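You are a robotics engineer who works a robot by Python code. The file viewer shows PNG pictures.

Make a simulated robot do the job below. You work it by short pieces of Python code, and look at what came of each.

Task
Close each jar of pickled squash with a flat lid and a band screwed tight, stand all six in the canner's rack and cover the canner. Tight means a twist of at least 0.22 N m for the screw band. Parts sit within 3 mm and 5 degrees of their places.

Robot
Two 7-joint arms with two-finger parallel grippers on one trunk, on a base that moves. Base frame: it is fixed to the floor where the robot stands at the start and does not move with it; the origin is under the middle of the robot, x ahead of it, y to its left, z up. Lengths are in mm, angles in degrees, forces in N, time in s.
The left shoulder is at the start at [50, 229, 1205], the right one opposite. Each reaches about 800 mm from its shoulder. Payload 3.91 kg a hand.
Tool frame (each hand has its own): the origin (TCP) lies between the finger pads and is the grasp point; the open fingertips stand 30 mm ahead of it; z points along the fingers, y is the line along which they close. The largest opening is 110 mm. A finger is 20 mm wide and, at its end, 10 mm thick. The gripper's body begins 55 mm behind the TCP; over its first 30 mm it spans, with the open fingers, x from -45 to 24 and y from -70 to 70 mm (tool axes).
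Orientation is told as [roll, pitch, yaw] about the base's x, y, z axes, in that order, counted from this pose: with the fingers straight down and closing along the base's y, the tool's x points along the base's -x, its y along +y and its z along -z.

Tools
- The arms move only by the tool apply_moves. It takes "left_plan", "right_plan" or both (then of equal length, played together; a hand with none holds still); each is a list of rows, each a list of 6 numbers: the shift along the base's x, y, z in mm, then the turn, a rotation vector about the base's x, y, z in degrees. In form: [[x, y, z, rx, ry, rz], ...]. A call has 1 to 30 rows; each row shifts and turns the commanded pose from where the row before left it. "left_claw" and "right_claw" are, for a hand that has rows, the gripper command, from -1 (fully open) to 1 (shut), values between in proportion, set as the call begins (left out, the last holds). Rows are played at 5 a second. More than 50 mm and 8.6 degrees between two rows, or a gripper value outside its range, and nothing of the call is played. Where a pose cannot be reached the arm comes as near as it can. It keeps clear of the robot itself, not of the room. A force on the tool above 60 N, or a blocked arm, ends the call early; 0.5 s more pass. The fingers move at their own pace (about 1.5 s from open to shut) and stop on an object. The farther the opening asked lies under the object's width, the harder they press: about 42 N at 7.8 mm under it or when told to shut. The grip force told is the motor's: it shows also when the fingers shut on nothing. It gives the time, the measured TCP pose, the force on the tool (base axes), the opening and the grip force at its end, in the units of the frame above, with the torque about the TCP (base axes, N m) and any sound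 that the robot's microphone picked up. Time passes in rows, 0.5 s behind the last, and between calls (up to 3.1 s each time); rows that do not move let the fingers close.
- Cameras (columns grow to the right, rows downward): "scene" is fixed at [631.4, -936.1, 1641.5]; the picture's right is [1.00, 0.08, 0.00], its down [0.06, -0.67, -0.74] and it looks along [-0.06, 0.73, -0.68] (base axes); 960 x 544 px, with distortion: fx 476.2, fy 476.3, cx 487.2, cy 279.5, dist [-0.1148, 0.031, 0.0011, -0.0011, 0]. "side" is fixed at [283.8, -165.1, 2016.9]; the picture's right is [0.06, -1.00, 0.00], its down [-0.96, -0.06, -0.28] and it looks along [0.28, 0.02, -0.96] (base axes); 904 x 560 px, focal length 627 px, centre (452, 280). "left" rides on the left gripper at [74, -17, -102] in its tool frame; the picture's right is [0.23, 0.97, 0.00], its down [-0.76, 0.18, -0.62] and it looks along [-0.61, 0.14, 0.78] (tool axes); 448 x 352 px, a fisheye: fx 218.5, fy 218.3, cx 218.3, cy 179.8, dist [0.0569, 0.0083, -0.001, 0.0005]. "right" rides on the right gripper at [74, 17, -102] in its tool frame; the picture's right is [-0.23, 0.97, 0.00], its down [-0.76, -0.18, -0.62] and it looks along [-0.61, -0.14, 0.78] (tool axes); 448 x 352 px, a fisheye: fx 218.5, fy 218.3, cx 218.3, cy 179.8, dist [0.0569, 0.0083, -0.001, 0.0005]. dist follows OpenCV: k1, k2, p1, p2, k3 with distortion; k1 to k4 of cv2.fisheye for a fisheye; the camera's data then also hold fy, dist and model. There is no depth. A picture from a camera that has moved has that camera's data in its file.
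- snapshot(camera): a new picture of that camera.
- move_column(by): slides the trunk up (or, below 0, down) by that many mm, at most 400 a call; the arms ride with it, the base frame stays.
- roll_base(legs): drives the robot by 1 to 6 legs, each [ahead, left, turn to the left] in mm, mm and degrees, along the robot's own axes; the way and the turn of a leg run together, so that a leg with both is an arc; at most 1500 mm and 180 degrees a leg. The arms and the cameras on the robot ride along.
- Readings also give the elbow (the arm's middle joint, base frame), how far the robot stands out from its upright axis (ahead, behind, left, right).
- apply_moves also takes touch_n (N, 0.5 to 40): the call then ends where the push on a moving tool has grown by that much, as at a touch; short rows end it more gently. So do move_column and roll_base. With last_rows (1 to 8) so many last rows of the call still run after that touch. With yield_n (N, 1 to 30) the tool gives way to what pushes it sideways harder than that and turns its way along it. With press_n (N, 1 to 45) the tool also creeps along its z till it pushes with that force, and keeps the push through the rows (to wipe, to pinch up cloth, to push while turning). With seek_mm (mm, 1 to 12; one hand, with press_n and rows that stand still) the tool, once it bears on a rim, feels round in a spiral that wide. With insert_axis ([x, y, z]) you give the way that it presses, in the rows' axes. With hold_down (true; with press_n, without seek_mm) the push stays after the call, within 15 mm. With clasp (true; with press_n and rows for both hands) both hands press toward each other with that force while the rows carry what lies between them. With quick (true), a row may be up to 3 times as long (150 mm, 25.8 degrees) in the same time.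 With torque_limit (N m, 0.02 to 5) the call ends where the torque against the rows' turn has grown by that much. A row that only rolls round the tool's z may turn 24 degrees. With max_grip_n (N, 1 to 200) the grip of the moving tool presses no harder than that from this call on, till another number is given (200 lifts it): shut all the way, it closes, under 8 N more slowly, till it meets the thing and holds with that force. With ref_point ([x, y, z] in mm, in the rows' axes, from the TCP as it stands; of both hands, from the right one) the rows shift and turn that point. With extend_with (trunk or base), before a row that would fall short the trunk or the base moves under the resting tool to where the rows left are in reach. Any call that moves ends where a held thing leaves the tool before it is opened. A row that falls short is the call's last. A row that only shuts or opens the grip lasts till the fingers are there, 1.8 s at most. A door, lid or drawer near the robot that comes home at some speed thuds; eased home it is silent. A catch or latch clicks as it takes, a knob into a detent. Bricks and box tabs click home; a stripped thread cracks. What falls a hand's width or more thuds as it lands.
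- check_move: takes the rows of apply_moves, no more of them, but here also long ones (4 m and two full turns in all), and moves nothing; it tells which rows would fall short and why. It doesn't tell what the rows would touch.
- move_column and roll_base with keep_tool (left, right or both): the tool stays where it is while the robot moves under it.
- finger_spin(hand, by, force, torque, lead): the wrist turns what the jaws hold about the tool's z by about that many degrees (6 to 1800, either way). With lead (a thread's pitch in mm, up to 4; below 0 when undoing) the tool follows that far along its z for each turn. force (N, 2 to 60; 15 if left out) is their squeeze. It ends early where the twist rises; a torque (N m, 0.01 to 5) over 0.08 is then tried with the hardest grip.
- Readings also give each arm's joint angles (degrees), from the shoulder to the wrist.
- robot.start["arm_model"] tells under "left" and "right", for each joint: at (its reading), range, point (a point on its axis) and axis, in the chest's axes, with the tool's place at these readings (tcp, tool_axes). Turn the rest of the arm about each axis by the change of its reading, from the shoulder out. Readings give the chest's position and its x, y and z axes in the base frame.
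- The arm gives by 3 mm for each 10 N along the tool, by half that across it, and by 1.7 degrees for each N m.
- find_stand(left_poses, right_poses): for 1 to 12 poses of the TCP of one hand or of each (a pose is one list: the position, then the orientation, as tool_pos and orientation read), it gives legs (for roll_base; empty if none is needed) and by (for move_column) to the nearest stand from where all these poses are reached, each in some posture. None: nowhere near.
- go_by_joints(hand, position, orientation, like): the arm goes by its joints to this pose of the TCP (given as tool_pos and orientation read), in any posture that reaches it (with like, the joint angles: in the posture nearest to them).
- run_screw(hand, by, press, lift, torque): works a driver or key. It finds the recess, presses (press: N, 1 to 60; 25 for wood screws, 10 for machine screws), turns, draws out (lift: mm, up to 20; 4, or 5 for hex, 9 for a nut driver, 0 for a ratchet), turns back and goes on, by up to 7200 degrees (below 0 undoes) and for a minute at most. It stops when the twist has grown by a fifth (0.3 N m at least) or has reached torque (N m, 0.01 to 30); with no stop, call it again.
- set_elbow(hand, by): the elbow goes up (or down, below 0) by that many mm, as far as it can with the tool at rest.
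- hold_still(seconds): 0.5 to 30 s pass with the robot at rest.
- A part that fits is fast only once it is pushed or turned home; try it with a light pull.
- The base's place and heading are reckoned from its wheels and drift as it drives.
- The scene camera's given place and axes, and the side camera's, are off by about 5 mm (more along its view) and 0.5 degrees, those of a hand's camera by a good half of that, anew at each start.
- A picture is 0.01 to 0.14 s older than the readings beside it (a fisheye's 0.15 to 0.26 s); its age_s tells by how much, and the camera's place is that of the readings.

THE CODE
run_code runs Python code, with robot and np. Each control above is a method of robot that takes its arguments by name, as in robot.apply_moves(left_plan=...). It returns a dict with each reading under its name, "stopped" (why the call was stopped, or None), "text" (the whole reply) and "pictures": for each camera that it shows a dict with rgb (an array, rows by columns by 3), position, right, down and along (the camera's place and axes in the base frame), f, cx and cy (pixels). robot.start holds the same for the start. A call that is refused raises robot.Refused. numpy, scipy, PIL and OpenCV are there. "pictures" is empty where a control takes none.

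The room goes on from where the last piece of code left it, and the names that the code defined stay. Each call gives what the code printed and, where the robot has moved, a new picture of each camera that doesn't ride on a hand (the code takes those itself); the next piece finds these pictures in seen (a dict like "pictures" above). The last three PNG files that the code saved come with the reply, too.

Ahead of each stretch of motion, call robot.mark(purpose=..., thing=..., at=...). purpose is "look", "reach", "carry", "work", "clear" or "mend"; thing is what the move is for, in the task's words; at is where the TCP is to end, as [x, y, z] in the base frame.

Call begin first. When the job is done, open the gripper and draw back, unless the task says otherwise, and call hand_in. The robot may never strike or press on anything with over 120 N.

Request:
begin()

```text
The code runs in /workdir/runs/start0.
time: 0.0
left_tool_pos: [352.3, -2.1, 1164.7]
left_orientation: [0.0, 0.1, 0.1]
left_contact_force: [0.1, 0.0, 0.4]
left_torque: [0.01, -0.01, -0.01]
left_opening: 109.8
left_grasp_force: 0.1
left_joint angles: [113.7, 16.2, -87.1, 103.5, -65.6, 93.6, -91.3]
left_elbow: [328.1, 294.6, 1329.3]
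right_tool_pos: [359.8, -319.0, 1126.0]
right_orientation: [-0.1, -0.1, 0.0]
right_contact_force: [-0.5, 0.3, 0.5]
right_torque: [0.01, 0.03, 0.03]
right_opening: 109.7
right_grasp_force: 0.1
right_joint angles: [-13.6, 125.8, 19.1, 119.7, -58.2, 75.5, -144.1]
right_elbow: [109.8, -475.9, 1383.3]
trunk travel left (down, up): [-425.0, 78.0]
robot x, y, heading: [1.4, -0.8, 0.3]
stands out: [407.0, 295.0, 346.0, 552.0]
chest position: [0.3, 0.6, 1203.6]
chest axes: [[1.0, 0.0, 0.0], [0.0, 1.0, 0.0], [0.0, 0.0, 1.0]]
at 0 s; pictures: scene, side
```

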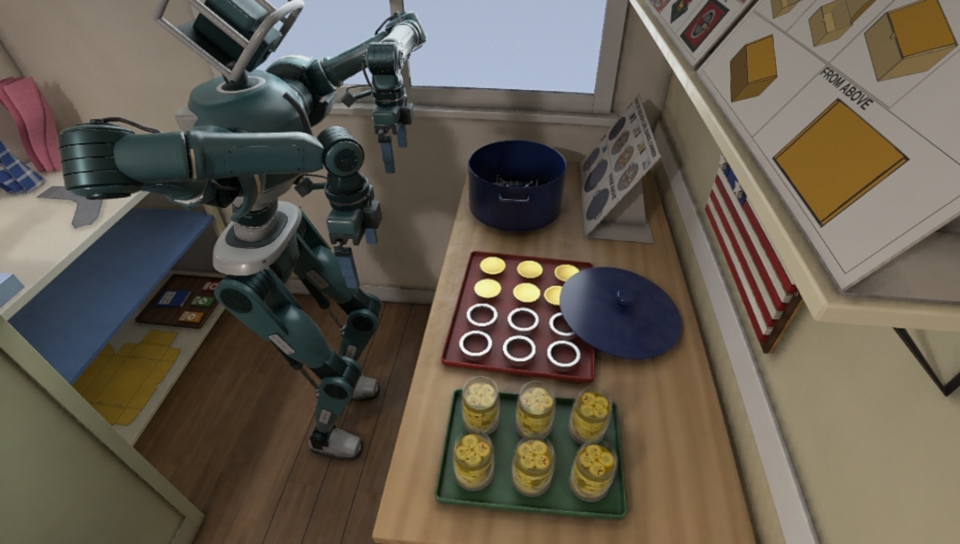

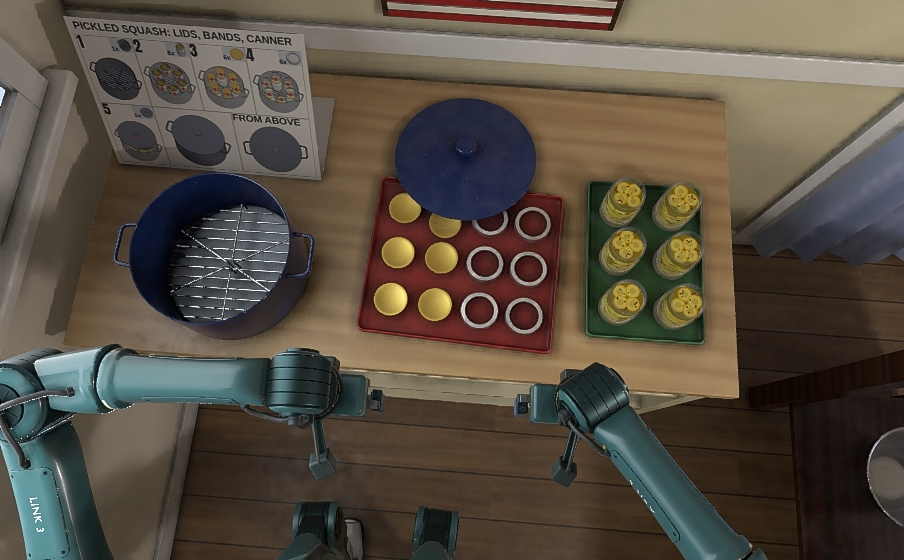

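```python
import numpy as np, cv2
from PIL import Image
print(robot.start.keys())
P=robot.start['pictures']
for k,v in P.items():
    print(k,{a:(b if a!='rgb' else b.shape) for a,b in v.items()})
def crop(img,x0,y0,x1,y1,s,name):
    im=Image.fromarray(img[y0:y1,x0:x1]).resize((int((x1-x0)*s),int((y1-y0)*s)),Image.LANCZOS); im.save(name); return im
crop(P['side']['rgb'],50,0,350,200,4,'a.png')
crop(P['side']['rgb'],340,80,730,370,3,'b.png')
crop(P['scene']['rgb'],420,90,700,540,2.6,'c.png')
print(robot.start['arm_model'])
print([m for m in dir(robot) if not m.startswith('_')])
```

```text
dict_keys(['stopped', 'text', 'time', 'left_tool_pos', 'left_orientation', 'left_contact_force', 'left_torque', 'left_opening', 'left_grasp_force', 'left_joint angles', 'left_elbow', 'right_tool_pos', 'right_orientation', 'right_contact_force', 'right_torque', 'right_opening', 'right_grasp_force', 'right_joint angles', 'right_elbow', 'trunk travel left (down, up)', 'robot x, y, heading', 'stands out', 'chest position', 'chest axes', 'pictures', 'arm_model'])
scene {'position': array([ 631.4, -936.1, 1641.5]), 'right': array([0.9966, 0.0819, 0.    ]), 'down': array([ 0.0554, -0.6744, -0.7363]), 'along': array([-0.0603,  0.7338, -0.6767]), 'f': 476.2, 'cx': 487.2, 'cy': 279.5, 'fy': 476.3, 'dist': array([-0.1148,  0.031 ,  0.0011, -0.0011,  0.    ]), 'model': 'radial', 'age_s': 0.055, 'rgb': (544, 960, 3)}
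right {'position': array([ 286.1, -301.1, 1229.6]), 'right': array([0.2257, 0.9742, 0.0017]), 'down': array([ 0.7616, -0.1775,  0.6233]), 'along': array([ 0.6075, -0.1394, -0.782 ]), 'f': 218.5, 'cx': 218.3, 'cy': 179.8, 'fy': 218.3, 'dist': array([ 0.0569,  0.0083, -0.001 ,  0.0005]), 'model': 'fisheye', 'age_s': 0.191, 'rgb': (352, 448, 3)}
left {'position': array([ 278.9,  -18.9, 1266.3]), 'right': array([-2.284e-01,  9.735e-01, -2.000e-04]), 'down': array([0.7616, 0.1788, 0.623 ]), 'along': array([ 0.6065,  0.1422, -0.7823]), 'f': 218.5, 'cx': 218.3, 'cy': 179.8, 'fy': 218.3, 'dist': array([ 0.0569,  0.0083, -0.001 ,  0.0005]), 'model': 'fisheye', 'age_s': 0.232, 'rgb': (352, 448, 3)}
side {'position': array([ 283.8, -165.1, 2016.9]), 'right': array([ 0.0585, -0.9983,  0.    ]), 'down': array([-0.9586, -0.0562, -0.2793]), 'along': array([ 0.2788,  0.0163, -0.9602]), 'f': 627.1, 'cx': 452.0, 'cy': 280.0, 'age_s': 0.055, 'rgb': (560, 904, 3)}
{'left': {'at': [113.71, 16.15, -87.15, 103.45, -65.61, 93.59, -91.29], 'range': [[-66.0, 170.0], [-23.0, 147.0], [-147.0, 147.0], [2.0, 144.0], [-164.0, 164.0], [-115.0, 115.0], [-172.0, 172.0]], 'point': [[50.0, 164.6, 0.0], [50.0, 229.0, 0.0], [131.8, 254.9, 35.9], [327.3, 296.1, 122.9], [347.8, 201.2, 137.2], [352.5, -2.3, 150.1], [352.5, -2.3, 95.1]], 'axis': [[0.0, -1.0, 0.0], [-0.4021, 0.0, 0.9156], [-0.8794, -0.2782, -0.3862], [0.4143, -0.0478, -0.9089], [-0.0234, 0.9977, -0.0631], [0.9997, 0.0235, 0.0001], [-0.0001, 0.0005, 1.0]], 'slides': [False, False, False, False, False, False, False], 'tcp': [352.6, -2.4, -39.9], 'tool_axes': [[-1.0, -0.0011, -0.0001], [-0.0011, 1.0, -0.0005], [0.0001, -0.0005, -1.0]]}, 'right': {'at': [-13.64, 125.75, 19.09, 119.67, -58.15, 75.47, -144.09], 'range': [[-66.0, 170.0], [-23.0, 147.0],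 [-147.0, 147.0], [2.0, 144.0], [-164.0, 164.0], [-115.0, 115.0], [-172.0, 172.0]], 'point': [[50.0, -164.6, 0.0], [50.0, -229.0, 0.0], [62.8, -304.5, 52.8], [112.3, -476.8, 176.7], [199.7, -434.5, 162.9], [359.7, -318.6, 111.8], [359.7, -318.6, 56.8]], 'axis': [[0.0, -1.0, 0.0], [-0.9718, 0.0, 0.2358], [0.1378, -0.8115, 0.5678], [-0.1371, 0.5522, 0.8224], [0.7842, 0.5678, -0.2505], [-0.5864, 0.81, 0.0], [0.0003, 0.0002, -1.0]], 'slides': [False, False, False, False, False, False, False], 'tcp': [359.7, -318.6, -78.2], 'tool_axes': [[-1.0, 0.0001, -0.0003], [0.0001, 1.0, 0.0002], [0.0003, 0.0002, -1.0]]}}
['Refused', 'start']
at 0 s; pictures: a.png, b.png, c.png
```

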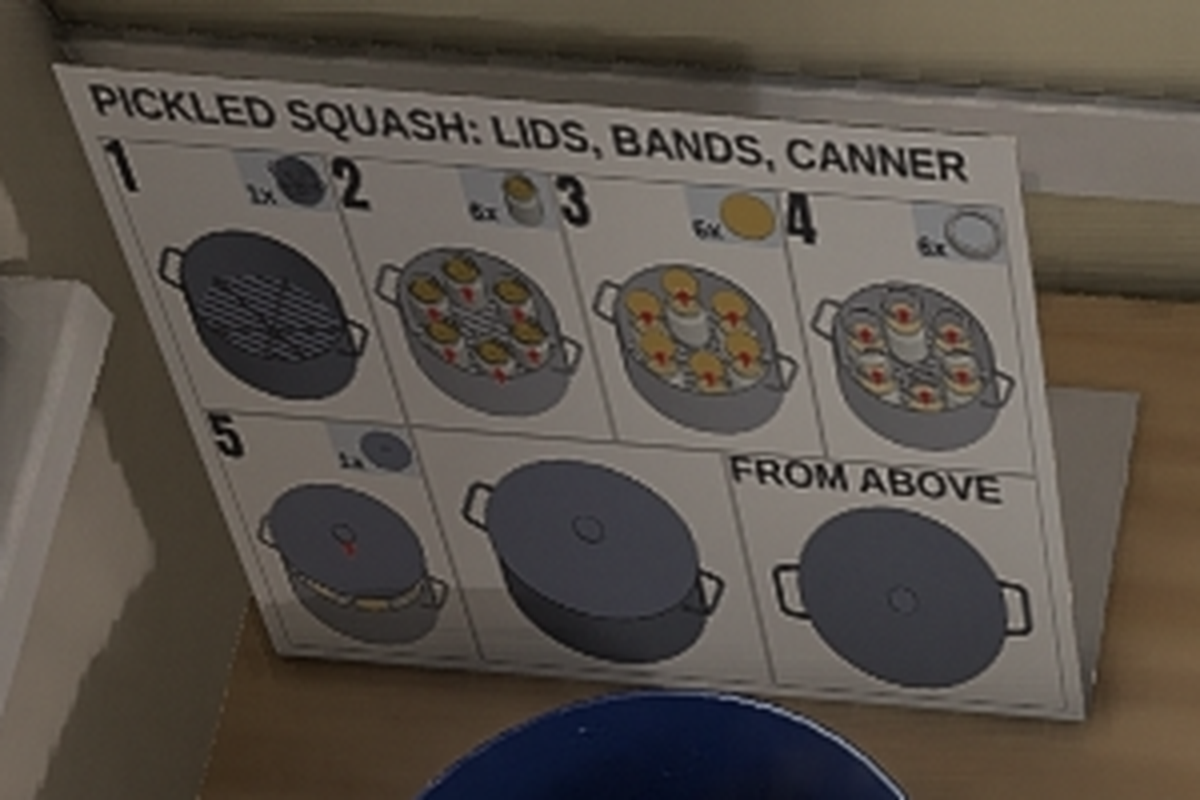

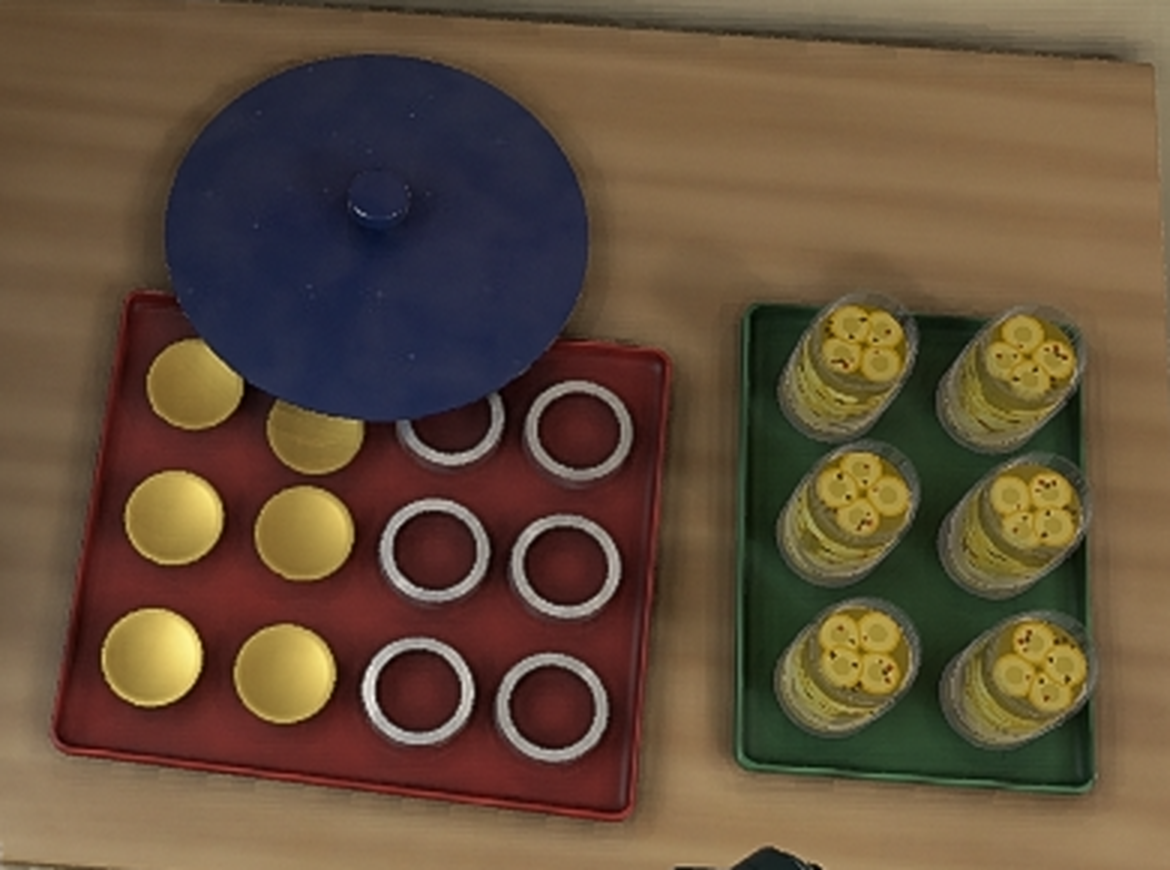

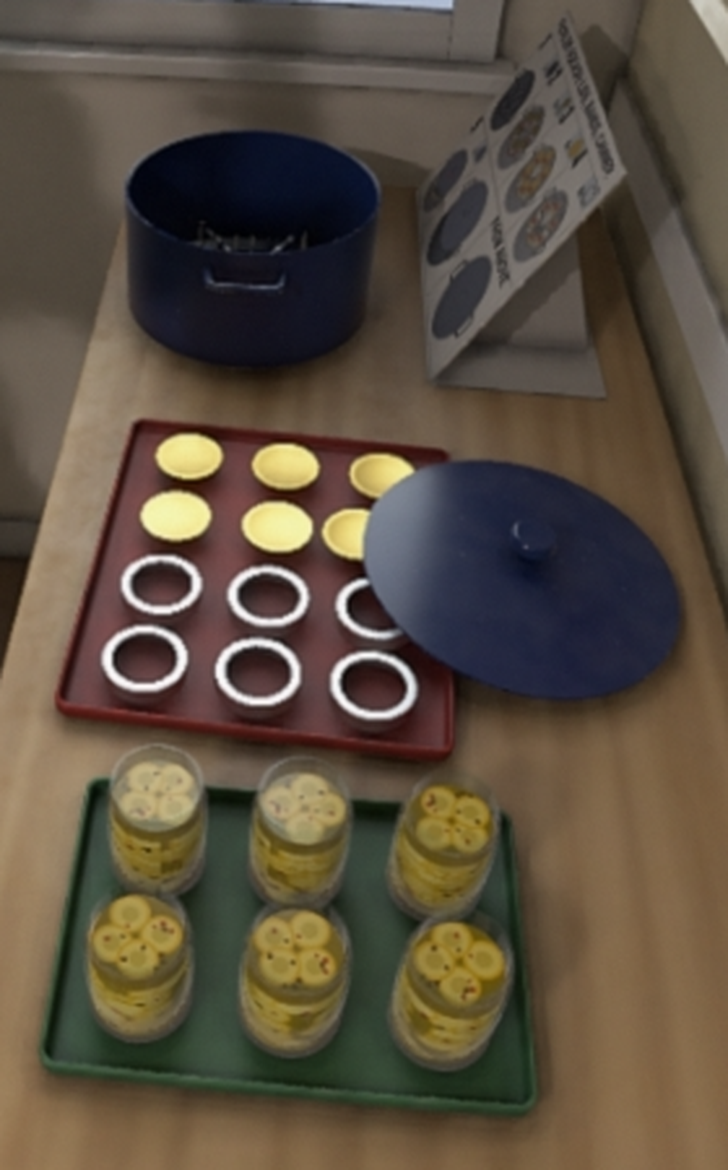

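```python
def up(img,s,name):
    Image.fromarray(img).resize((int(img.shape[1]*s),int(img.shape[0]*s)),Image.LANCZOS).save(name)
up(P['left']['rgb'],2.5,'a.png'); up(P['right']['rgb'],2.5,'b.png')
def K(c): return np.array([[c['f'],0,c['cx']],[0,c.get('fy',c['f']),c['cy']],[0,0,1.]])
def Rm(c): return np.array([c['right'],c['down'],c['along']],float)
def ray(c,u,v):
    p=np.array([[[u,v]]],float)
    m=c.get('model')
    if m=='fisheye': n=cv2.fisheye.undistortPoints(p,K(c),np.array(c['dist'],float).reshape(4,1))[0,0]
    elif m=='radial': n=cv2.undistortPointsIter(p,K(c),np.array(c['dist'],float),None,None,(cv2.TERM_CRITERIA_COUNT|cv2.TERM_CRITERIA_EPS,100,1e-9))[0,0]
    else: n=np.array([(u-c['cx'])/c['f'],(v-c['cy'])/c['f']])
    d=Rm(c).T@np.array([n[0],n[1],1.]); return d/np.linalg.norm(d)
def proj(c,X):
    X=np.atleast_2d(np.array(X,float)); Y=(X-np.array(c['position']))@Rm(c).T
    m=c.get('model')
    if m=='fisheye':
        r=np.hypot(Y[:,0],Y[:,1]); th=np.arctan2(r,Y[:,2]); k=c['dist']
        td=th*(1+k[0]*th**2+k[1]*th**4+k[2]*th**6+k[3]*th**8); s=td/np.maximum(r,1e-9)
        return np.c_[c['f']*Y[:,0]*s+c['cx'],c['fy']*Y[:,1]*s+c['cy']]
    if m=='radial':
        return cv2.projectPoints(Y.reshape(-1,1,3),np.zeros(3),np.zeros(3),K(c),np.array(c['dist'],float))[0][:,0]
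    return np.c_[c['f']*Y[:,0]/Y[:,2]+c['cx'],c['f']*Y[:,1]/Y[:,2]+c['cy']]
def atz(c,u,v,z):
    d=ray(c,u,v); o=np.array(c['position'],float); return o+d*(z-o[2])/d[2]
def tri(*obs):
    A=np.zeros((3,3)); b=np.zeros(3)
    for c,u,v in obs:
        d=ray(c,u,v); M=np.eye(3)-np.outer(d,d); A+=M; b+=M@np.array(c['position'],float)
    X=np.linalg.solve(A,b)
    e=[np.linalg.norm(np.cross(ray(c,u,v),X-np.array(c['position']))) for c,u,v in obs]
    return X.round(1),np.round(e,1)
S=P['side'];C=P['scene']
pairs={'L00':((390.5,299),(492.5,265.5)),'L01':((397.5,252.5),(530,269.5)),'L10':((434.8,304.5),(487.5,288.5)),'L11':((441.3,257.5),(526.5,292.5)),
'B00':((479,310.5),(482,314.5)),'B01':((484.7,263.3),(523,319)),'B10':((524,315.5),(475.5,343.3)),'B11':((528.3,268.5),(519,348.5)),'B12':((532.7,223.3),(563.5,353.5)),
'knob':((466.3,145.5),(625,296)),'gcorner':((703,342),(436.5,499)),'gc2':((587,335),(455,391)),'rc':((551,352),(443,362)),'tab':((738,397),(373,540))}
for k,(a,b) in pairs.items(): print(k,tri((S,*a),(C,*b)))
```

```text
L00 (array([573.1, -31.4, 857.5]), array([2.8, 2.8]))
L01 (array([667.6, -36.7, 855.8]), array([2.9, 2.9]))
L10 (array([ 567.3, -116.4,  857.9]), array([2.7, 2.7]))
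L11 (array([ 660.9, -123. ,  858.8]), array([3.3, 3.3]))
B00 (array([ 561.3, -200.9,  856.4]), array([2.2, 2.2]))
B01 (array([ 654.8, -207.6,  857.4]), array([3.1, 3.1]))
B10 (array([ 555.7, -286.5,  857.7]), array([2.8, 2.8]))
B11 (array([ 649. , -292.4,  857.1]), array([3.3, 3.3]))
B12 (array([ 742.7, -298.7,  857.3]), array([3.5, 3.5]))
knob (array([ 881.5, -158.9,  900.6]), array([4.1, 4.1]))
gcorner (array([ 524.8, -623.1,  856.3]), array([3., 3.]))
gc2 (array([ 526.8, -406.6,  852.5]), array([2.3, 2.3]))
rc (array([ 491.7, -338.8,  852.8]), array([1., 1.]))
tab (array([ 429.6, -691.4,  834.2]), array([2.5, 2.5]))
at 0 s; pictures: a.png, b.png
```

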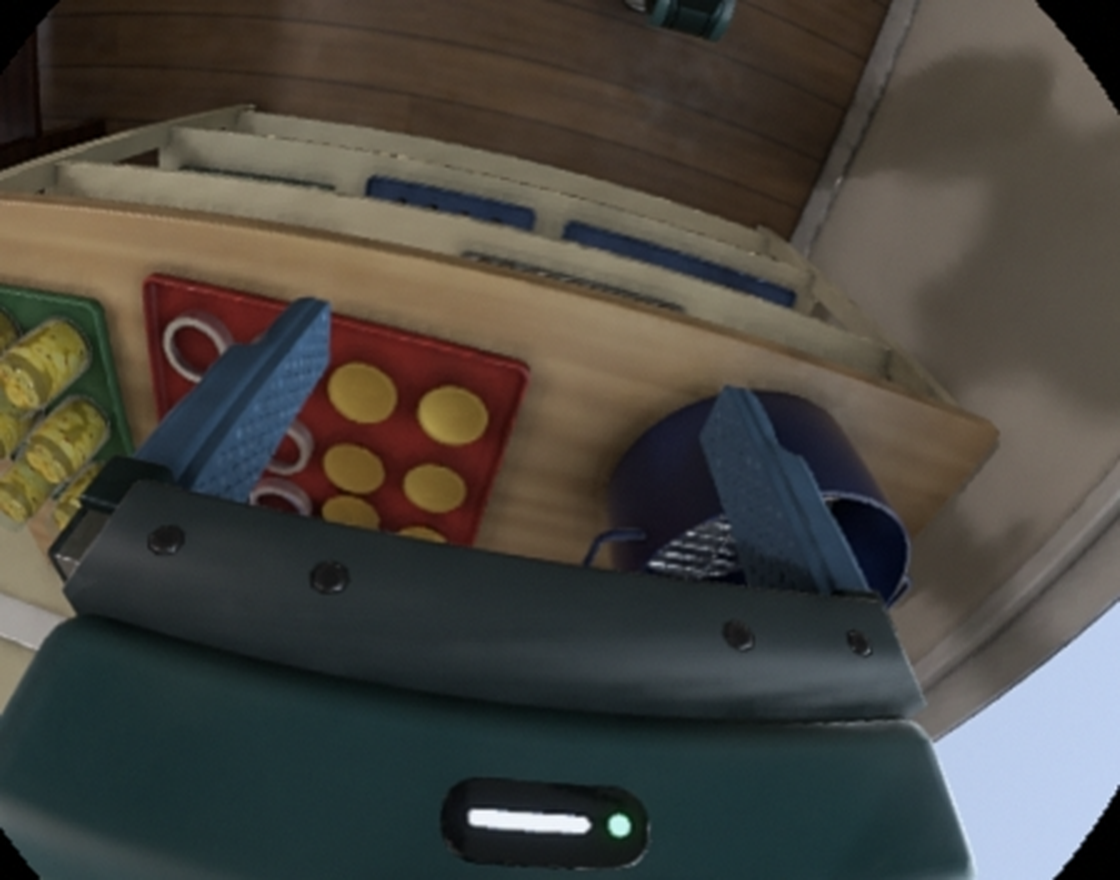

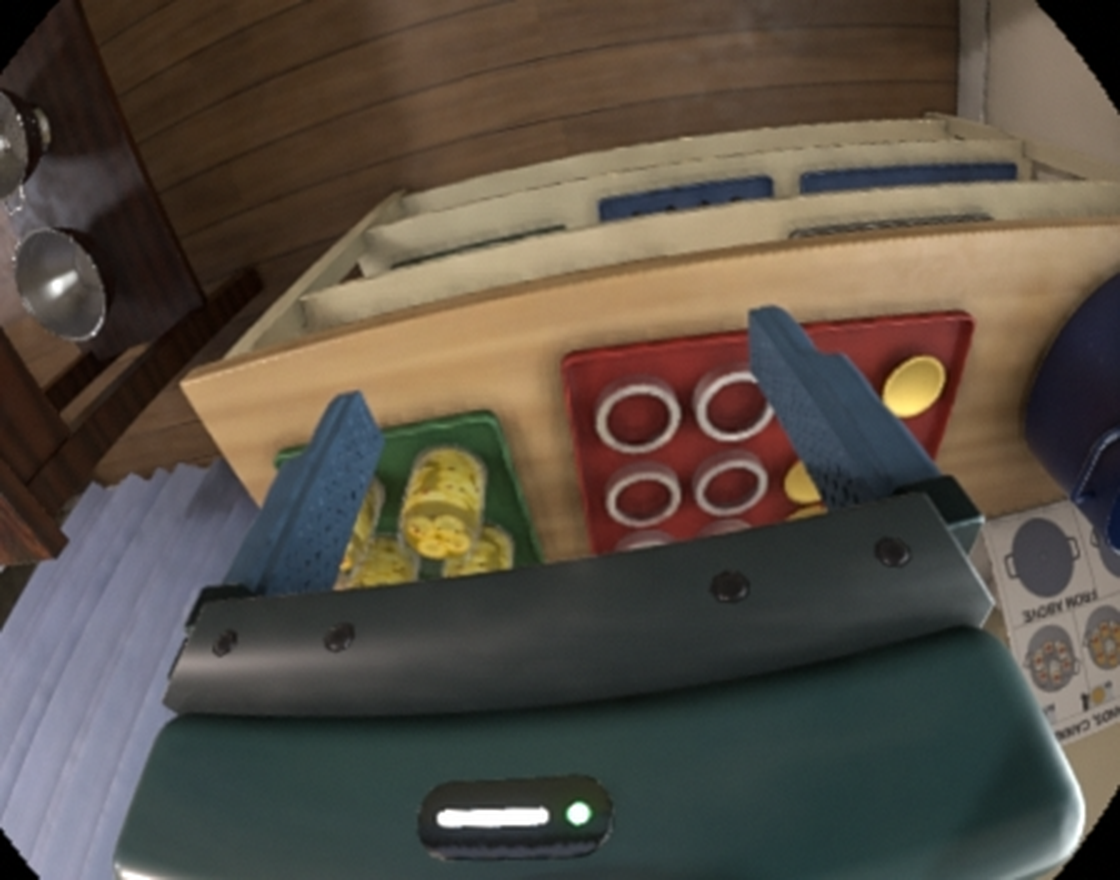

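```python
def snap(cam,n=1):
    ims=[]
    for i in range(n):
        r=robot.snapshot(camera=cam)
        c=r['pictures'][cam] if 'pictures' in r else r
        ims.append(c['rgb'].astype(float))
    c=dict(c); c['rgb']=np.mean(ims,0).round().astype(np.uint8); return c
S0=snap('side',4); C0=snap('scene',4); L0=snap('left',4); R0=snap('right',4)
def cropg(img,x0,y0,x1,y1,s,name,g=1.0):
    a=(255*(img[y0:y1,x0:x1]/255.)**g).astype(np.uint8)
    im=cv2.resize(a,None,fx=s,fy=s,interpolation=cv2.INTER_CUBIC); Image.fromarray(im).save(name); return im
cropg(C0['rgb'],435,240,695,395,5,'a.png',0.7)
cropg(S0['rgb'],100,160,330,350,5,'b.png',0.7)
cropg(C0['rgb'],430,365,640,525,6,'c.png',0.8)
```

```text
at 0 s; pictures: a.png, b.png, c.png
```

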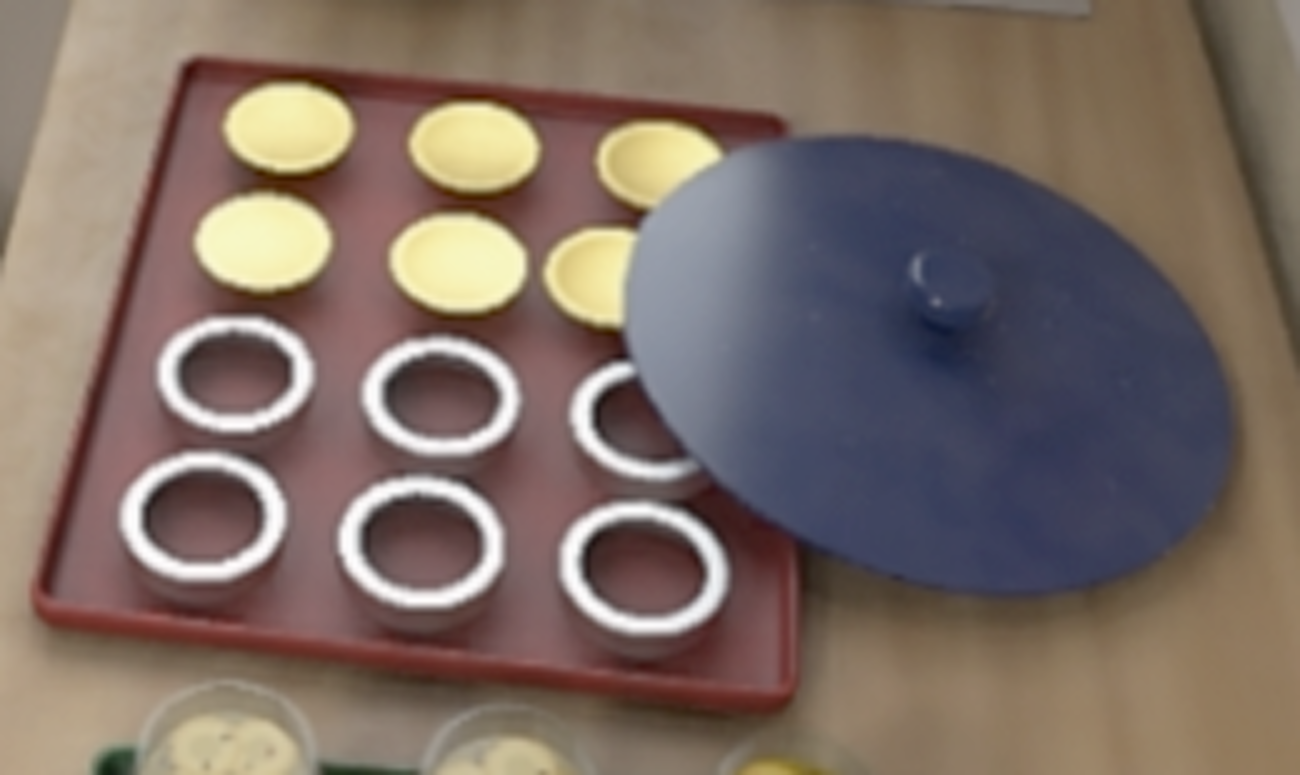

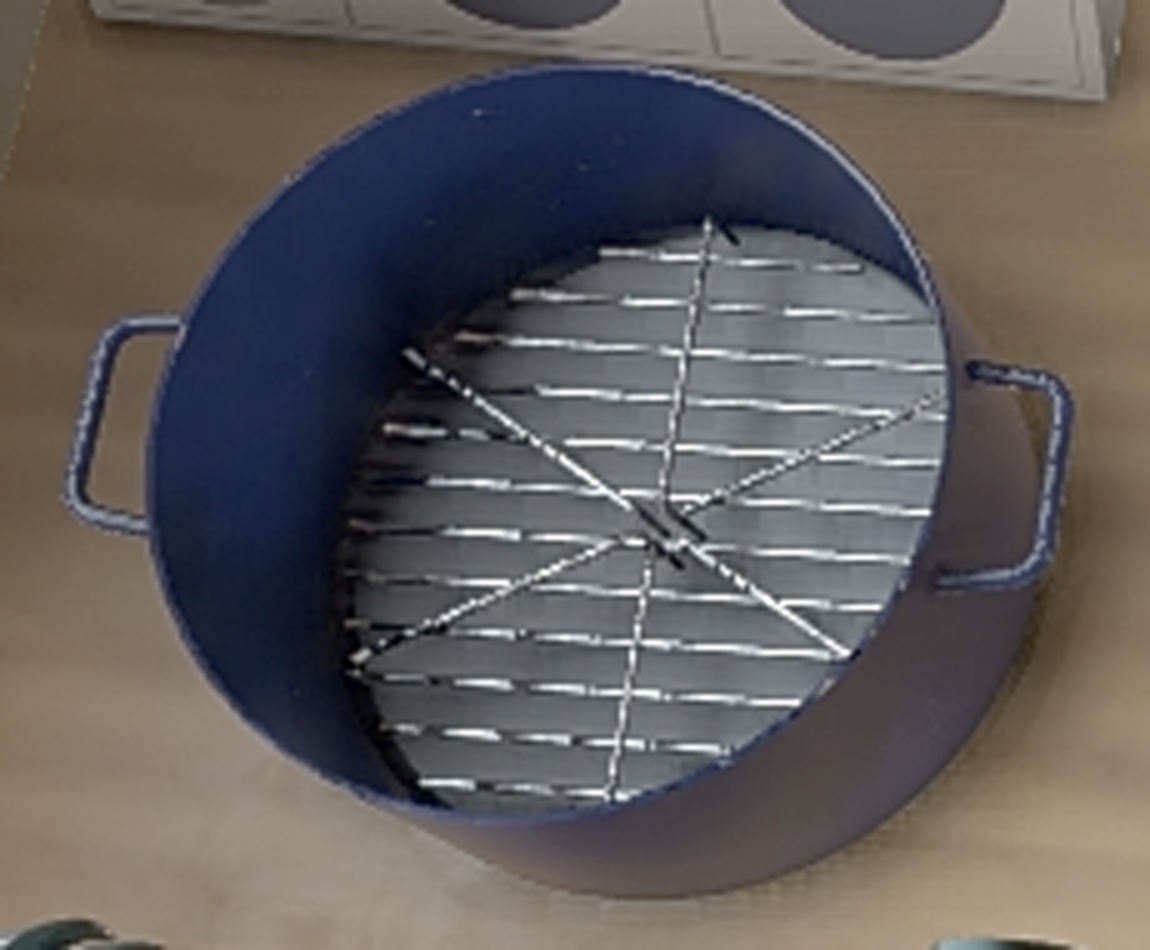

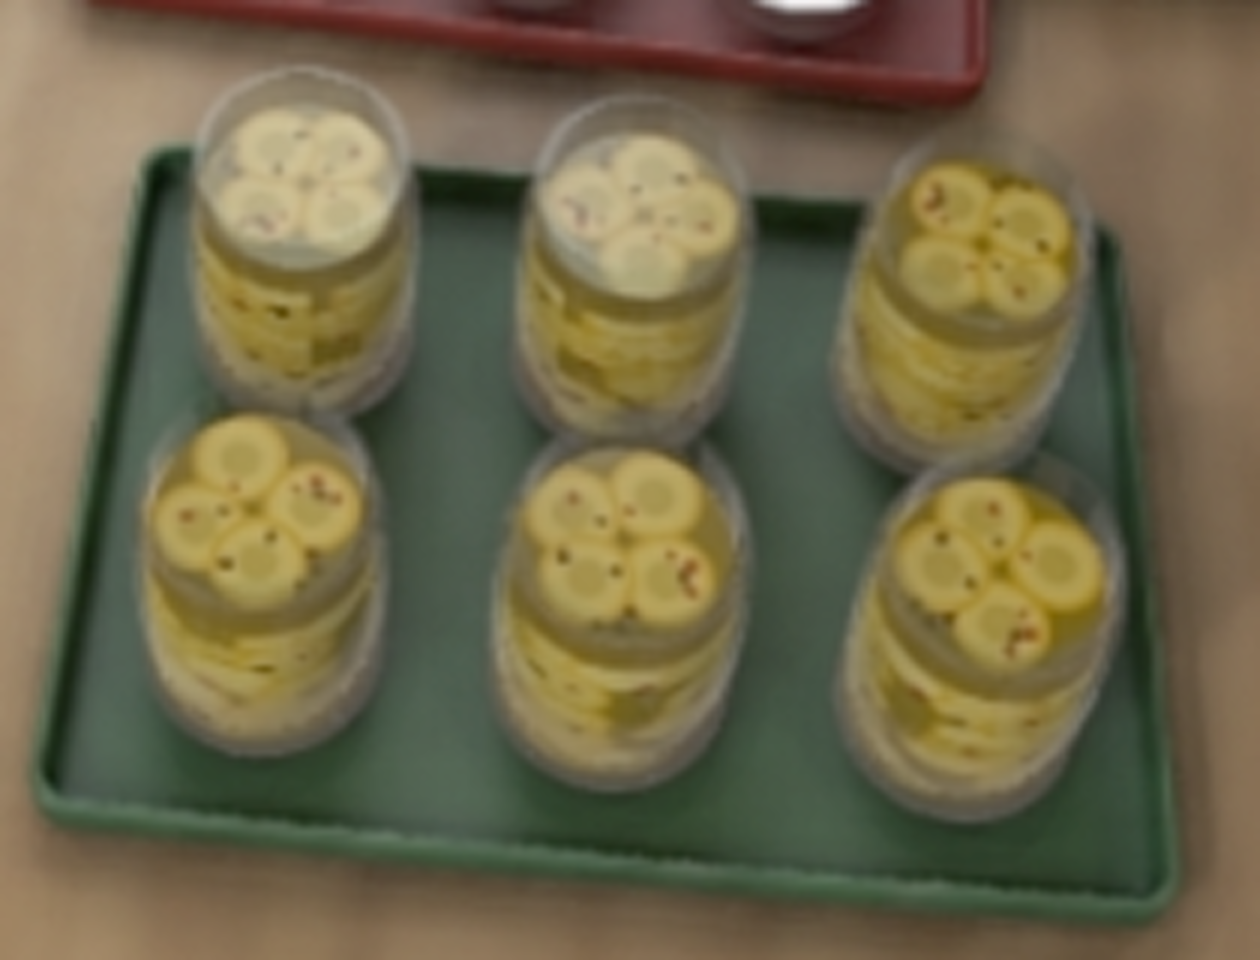

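```python
from scipy.optimize import least_squares
from scipy.ndimage import map_coordinates, gaussian_filter
from scipy.spatial.transform import Rotation as Rot
def circ(cen,r,n=(0,0,1),N=72,a=None):
    n=np.array(n,float); n/=np.linalg.norm(n)
    e1=np.cross([0,1,0],n); e1/=np.linalg.norm(e1); e2=np.cross(n,e1)
    if a is None: a=np.linspace(0,2*np.pi,N,endpoint=False)
    return np.array(cen,float)+r*(np.outer(np.cos(a),e1)+np.outer(np.sin(a),e2))
def edges(c,ch,cen,r,n=(0,0,1),w=3,N=72,pol=-1,thr=3,a=None):
    # ch: 2D float image; pol=-1: value falls outward
    if a is None: a=np.linspace(0,2*np.pi,N,endpoint=False)
    p=proj(c,circ(cen,r,n,a=a)); q=proj(c,circ(cen,r,n,a=a+0.01)); t=q-p; t/=np.linalg.norm(t,axis=1)[:,None]
    nn=np.c_[t[:,1],-t[:,0]]; c0=proj(c,cen)[0]; nn*=np.sign(((p-c0)*nn).sum(1))[:,None]
    s=np.arange(-w,w+0.01,0.1); out=[]
    for pi,ni,ai in zip(p,nn,a):
        xy=pi+np.outer(s,ni)
        if xy[:,0].min()<1 or xy[:,1].min()<1 or xy[:,0].max()>ch.shape[1]-2 or xy[:,1].max()>ch.shape[0]-2: continue
        f=lambda d: map_coordinates(ch,[xy[:,1]+d*ni[1],xy[:,0]+d*ni[0]],order=1)
        g=(f(0.7)-f(-0.7))/1.4
        g=np.abs(g) if pol==0 else g*pol
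        g=gaussian_filter(g,3)
        i=np.argmax(g)
        if g[i]>thr and 0<i<len(s)-1: out.append([*xy[i],ai])
    return np.array(out).reshape(-1,3)
def rays(c,uv):
    p=np.array(uv,float)[:,None,:2].copy(); m=c.get('model')
    if m=='fisheye': n=cv2.fisheye.undistortPoints(p,K(c),np.array(c['dist'],float).reshape(4,1))[:,0]
    elif m=='radial': n=cv2.undistortPointsIter(p,K(c),np.array(c['dist'],float),None,None,(cv2.TERM_CRITERIA_COUNT|cv2.TERM_CRITERIA_EPS,100,1e-9))[:,0]
    else: n=np.c_[(p[:,0,0]-c['cx'])/c['f'],(p[:,0,1]-c['cy'])/c['f']]
    d=np.c_[n,np.ones(len(n))]@Rm(c); return d/np.linalg.norm(d,axis=1)[:,None]
def cres(o,d,cen,r,n=(0,0,1)):
    n=np.array(n,float); n/=np.linalg.norm(n); cen=np.array(cen,float)
    t=((cen-o)@n)/(d@n); X=o+d*t[:,None]; return np.linalg.norm(X-cen,axis=1)-r
def overlay(c,curves,box,s,name,g=0.75,pts=None):
    x0,y0,x1,y1=box
    a=(255*(c['rgb'][y0:y1,x0:x1]/255.)**g).astype(np.uint8)
    im=cv2.resize(a,None,fx=s,fy=s,interpolation=cv2.INTER_CUBIC)
    for X in curves:
        for p in proj(c,X):
            cv2.circle(im,(int(round((p[0]-x0+.5)*s-.5)),int(round((p[1]-y0+.5)*s-.5))),1,(0,255,255),-1)
    if pts is not None:
        for p in pts: cv2.circle(im,(int(round((p[0]-x0+.5)*s-.5)),int(round((p[1]-y0+.5)*s-.5))),1,(255,0,255),-1)
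    if name: Image.fromarray(im).save(name)
    return im
def gray(c): return c['rgb'].astype(float).mean(2)
def G(c): return c['rgb'][:,:,1].astype(float)
def fit1(c,ch,z,r,cen,w=3,pol=-1,it=3,fixr=False,a=None,thr=3):
    cen=np.array([cen[0],cen[1],z],float)
    for k in range(it):
        e=edges(c,ch,cen,r,w=w,pol=pol,a=a,thr=thr); d=rays(c,e); o=np.array(c['position'],float)
        f=lambda p: cres(o,d,[p[0],p[1],z],r if fixr else p[2])
        s=least_squares(f,[cen[0],cen[1],r],loss='cauchy',f_scale=0.6); cen[:2]=s.x[:2]
        if not fixr: r=s.x[2]
        w=max(1.5,w*0.6)
    return cen,r,e,np.median(np.abs(s.fun))
init={'L00':(573,-31),'L01':(667.6,-36.7),'L02':(761,-43),'L10':(567,-116),'L11':(661,-123),'L12':(728,-128),
'B00':(561,-201),'B01':(655,-207.6),'B02':(748,-213),'B10':(555.7,-286.5),'B11':(649,-292.4),'B12':(742.7,-298.7)}
E={}
for k,v in init.items():
    s=k
    for nm,c in (('S',S0),('C',C0)):
        cen,r,e,m=fit1(c,G(c),857,32 if k[0]=='L' else 35,v,w=4,thr=8)
        E[k,nm]=e; s+=f' {nm} {cen[:2].round(1)} r{r:.1f} n{len(e)} m{m:.2f}'
    print(s)
overlay(S0,[],(350,170,570,360),5,'a.png',pts=np.vstack([e for (k,n),e in E.items() if n=='S']))
cropg(L0['rgb'],40,90,230,230,6,'b.png',0.8)
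cropg(R0['rgb'],100,110,400,250,4,'c.png',0.8)
```

```text
L00 S [576.9 -29.6] r32.1 n72 m0.18 C [569.9 -30. ] r32.7 n72 m0.42
L01 S [671.1 -35.9] r32.1 n72 m0.18 C [663.1 -36.9] r32.5 n72 m0.35
L02 S [765.2 -42.2] r32.2 n58 m0.19 C [756.4 -43.5] r32.3 n52 m0.31
L10 S [ 571.1 -114.8] r32.2 n72 m0.18 C [ 563.8 -114.3] r32.3 n72 m0.25
L11 S [ 665.4 -121.2] r32.2 n72 m0.17 C [ 657.2 -121.1] r32.4 n72 m0.31
L12 S [ 738.3 -124. ] r32.0 n46 m0.18 C [ 731.1 -125. ] r33.0 n43 m0.25
B00 S [ 564.9 -200. ] r35.0 n72 m0.21 C [ 558.2 -201. ] r34.9 n72 m0.23
B01 S [ 659.  -206.3] r35.0 n72 m0.20 C [ 651.4 -207.7] r35.0 n72 m0.28
B02 S [ 753.4 -212.6] r35.2 n39 m0.22 C [ 744.4 -214.5] r34.8 n43 m0.12
B10 S [ 559.3 -285. ] r35.0 n72 m0.20 C [ 552.3 -285.3] r35.0 n72 m0.22
B11 S [ 653.4 -291.3] r35.0 n72 m0.22 C [ 645.5 -291.8] r34.9 n72 m0.23
B12 S [ 747.4 -297.6] r35.0 n72 m0.21 C [ 738.8 -298.6] r34.8 n72 m0.23
at 0 s; pictures: a.png, b.png, c.png
```

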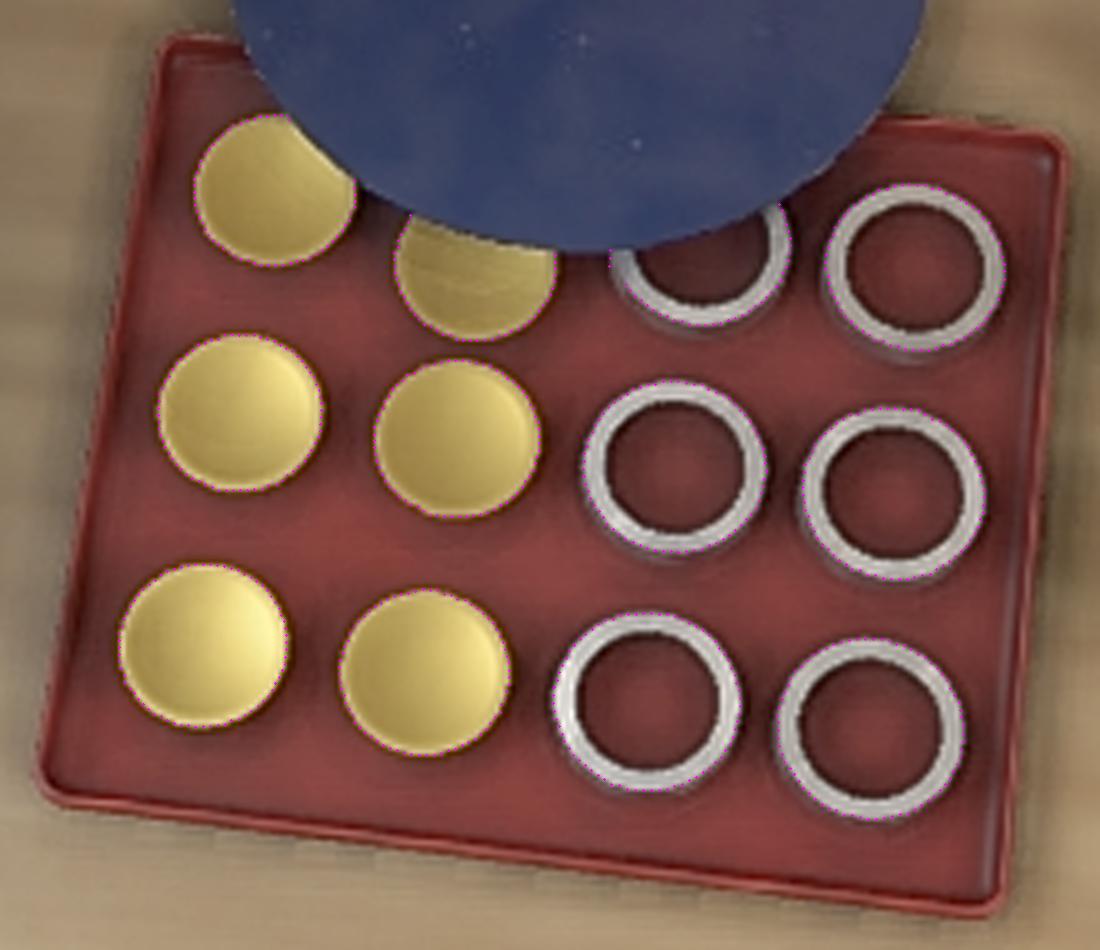

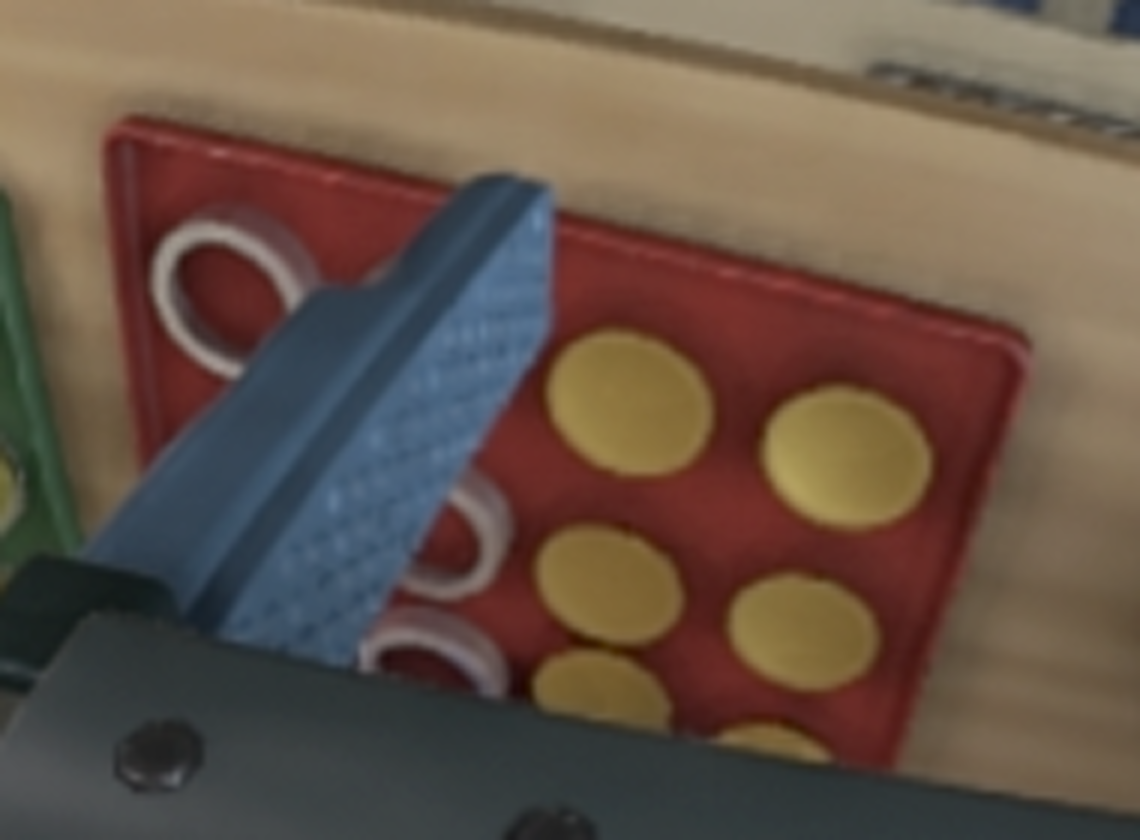

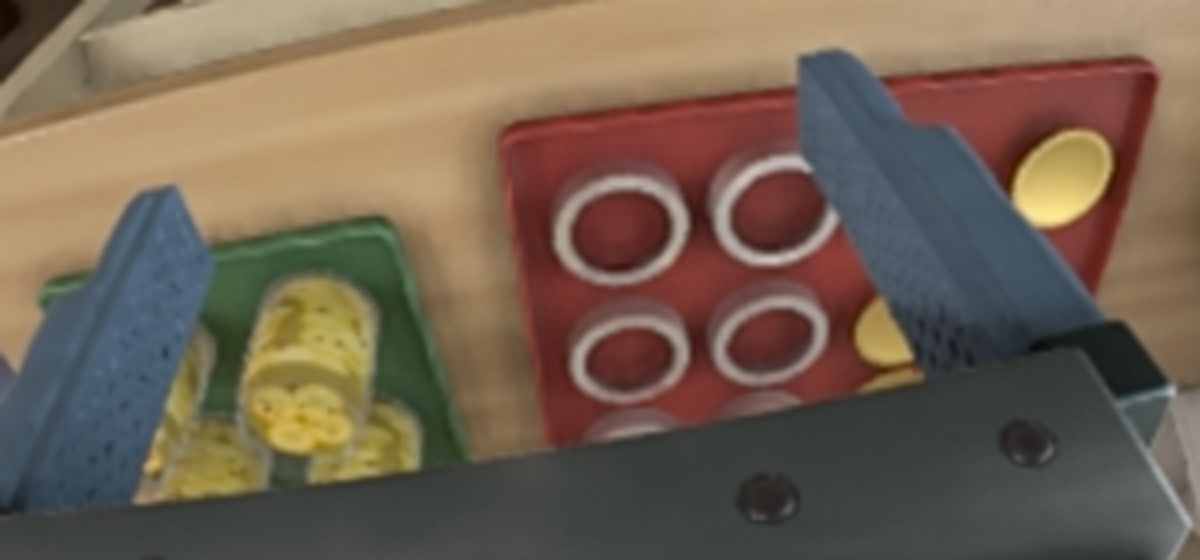

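```python
def blue(c):
    a=c['rgb'].astype(float); return (a[:,:,2]-a[:,:,0])
def Rch(c): return c['rgb'][:,:,0].astype(float)
# hand cams on lids/bands
for k,nm,c in [('L00','L',L0),('L10','L',L0),('L01','L',L0),('L11','L',L0),('B10','L',L0),('L00','R',R0),('B10','R',R0),('B11','R',R0),('B01','R',R0),('B00','R',R0)]:
    cen,r,e,m=fit1(c,G(c),857,32.2 if k[0]=='L' else 35,init[k],w=2.5,thr=6,fixr=True)
    print(k,nm,cen.round(1),len(e),round(m,2)); E[k,nm]=e
# canner rim: initial
pS=np.array([(130,250),(210,173),(290,245),(200,324),(150,197),(270,190),(265,305),(145,295)],float)
pC=np.array([(468.5,165),(517,141),(566,166),(516,187),(480,148),(553,148),(485,181),(550,181)],float)
def fitmulti(obs,p0,tilt=False,loss='cauchy'):
    D=[(np.array(c['position'],float),rays(c,e)) for c,e in obs]
    def f(p):
        n=(p[4],p[5],1) if tilt else (0,0,1)
        return np.concatenate([cres(o,d,p[:3],p[3],n) for o,d in D])
    s=least_squares(f,p0,loss=loss,f_scale=1.0); return s.x,np.median(np.abs(s.fun))
p,m=fitmulti([(S0,pS),(C0,pC)],[620,330,1000,135],loss='linear'); print('canner',p.round(1),m); can=p
pS=np.array([(395.5,158),(465,98),(536,158),(467,220),(415,115),(515,115),(515,203),(418,203)],float)
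pC=np.array([(560,300),(605,267),(682,322),(636,359),(572,274),(660,285),(672,346),(580,338)],float)
p,m=fitmulti([(S0,pS),(C0,pC)],[880,-160,860,140,0,0],tilt=True,loss='linear'); print('cover',p.round(3),m); cov=p
overlay(S0,[circ(can[:3],can[3]),circ(cov[:3],cov[3],(cov[4],cov[5],1))],(100,80,570,350),2.6,'a.png')
overlay(C0,[circ(can[:3],can[3]),circ(cov[:3],cov[3],(cov[4],cov[5],1))],(440,120,700,380),4,'b.png')
cropg(S0['rgb'],580,170,715,350,6,'c.png',0.7)
```

```text
L00 L [577.  -37.9 857. ] 72 0.27
L10 L [ 570.5 -124.1  857. ] 72 0.37
L01 L [672.  -45.4 857. ] 72 0.32
L11 L [ 665.4 -131.2  857. ] 72 0.34
B10 L [ 555.7 -293.7  857. ] 55 0.31
L00 R [579.7 -25.4 857. ] 72 0.42
B10 R [ 561.4 -285.2  857. ] 72 0.43
B11 R [ 656.4 -291.4  857. ] 71 0.64
B01 R [ 661.  -205.7  857. ] 72 0.61
B00 R [ 567.1 -199.9  857. ] 59 0.44
canner [619.9 276.  982.5 139. ] 3.143065883215968
cover [ 8.79447e+02 -1.59287e+02  8.60189e+02  1.43277e+02  7.20000e-02
 -1.40000e-02] 3.629885274221195
at 0 s; pictures: a.png, b.png, c.png
```

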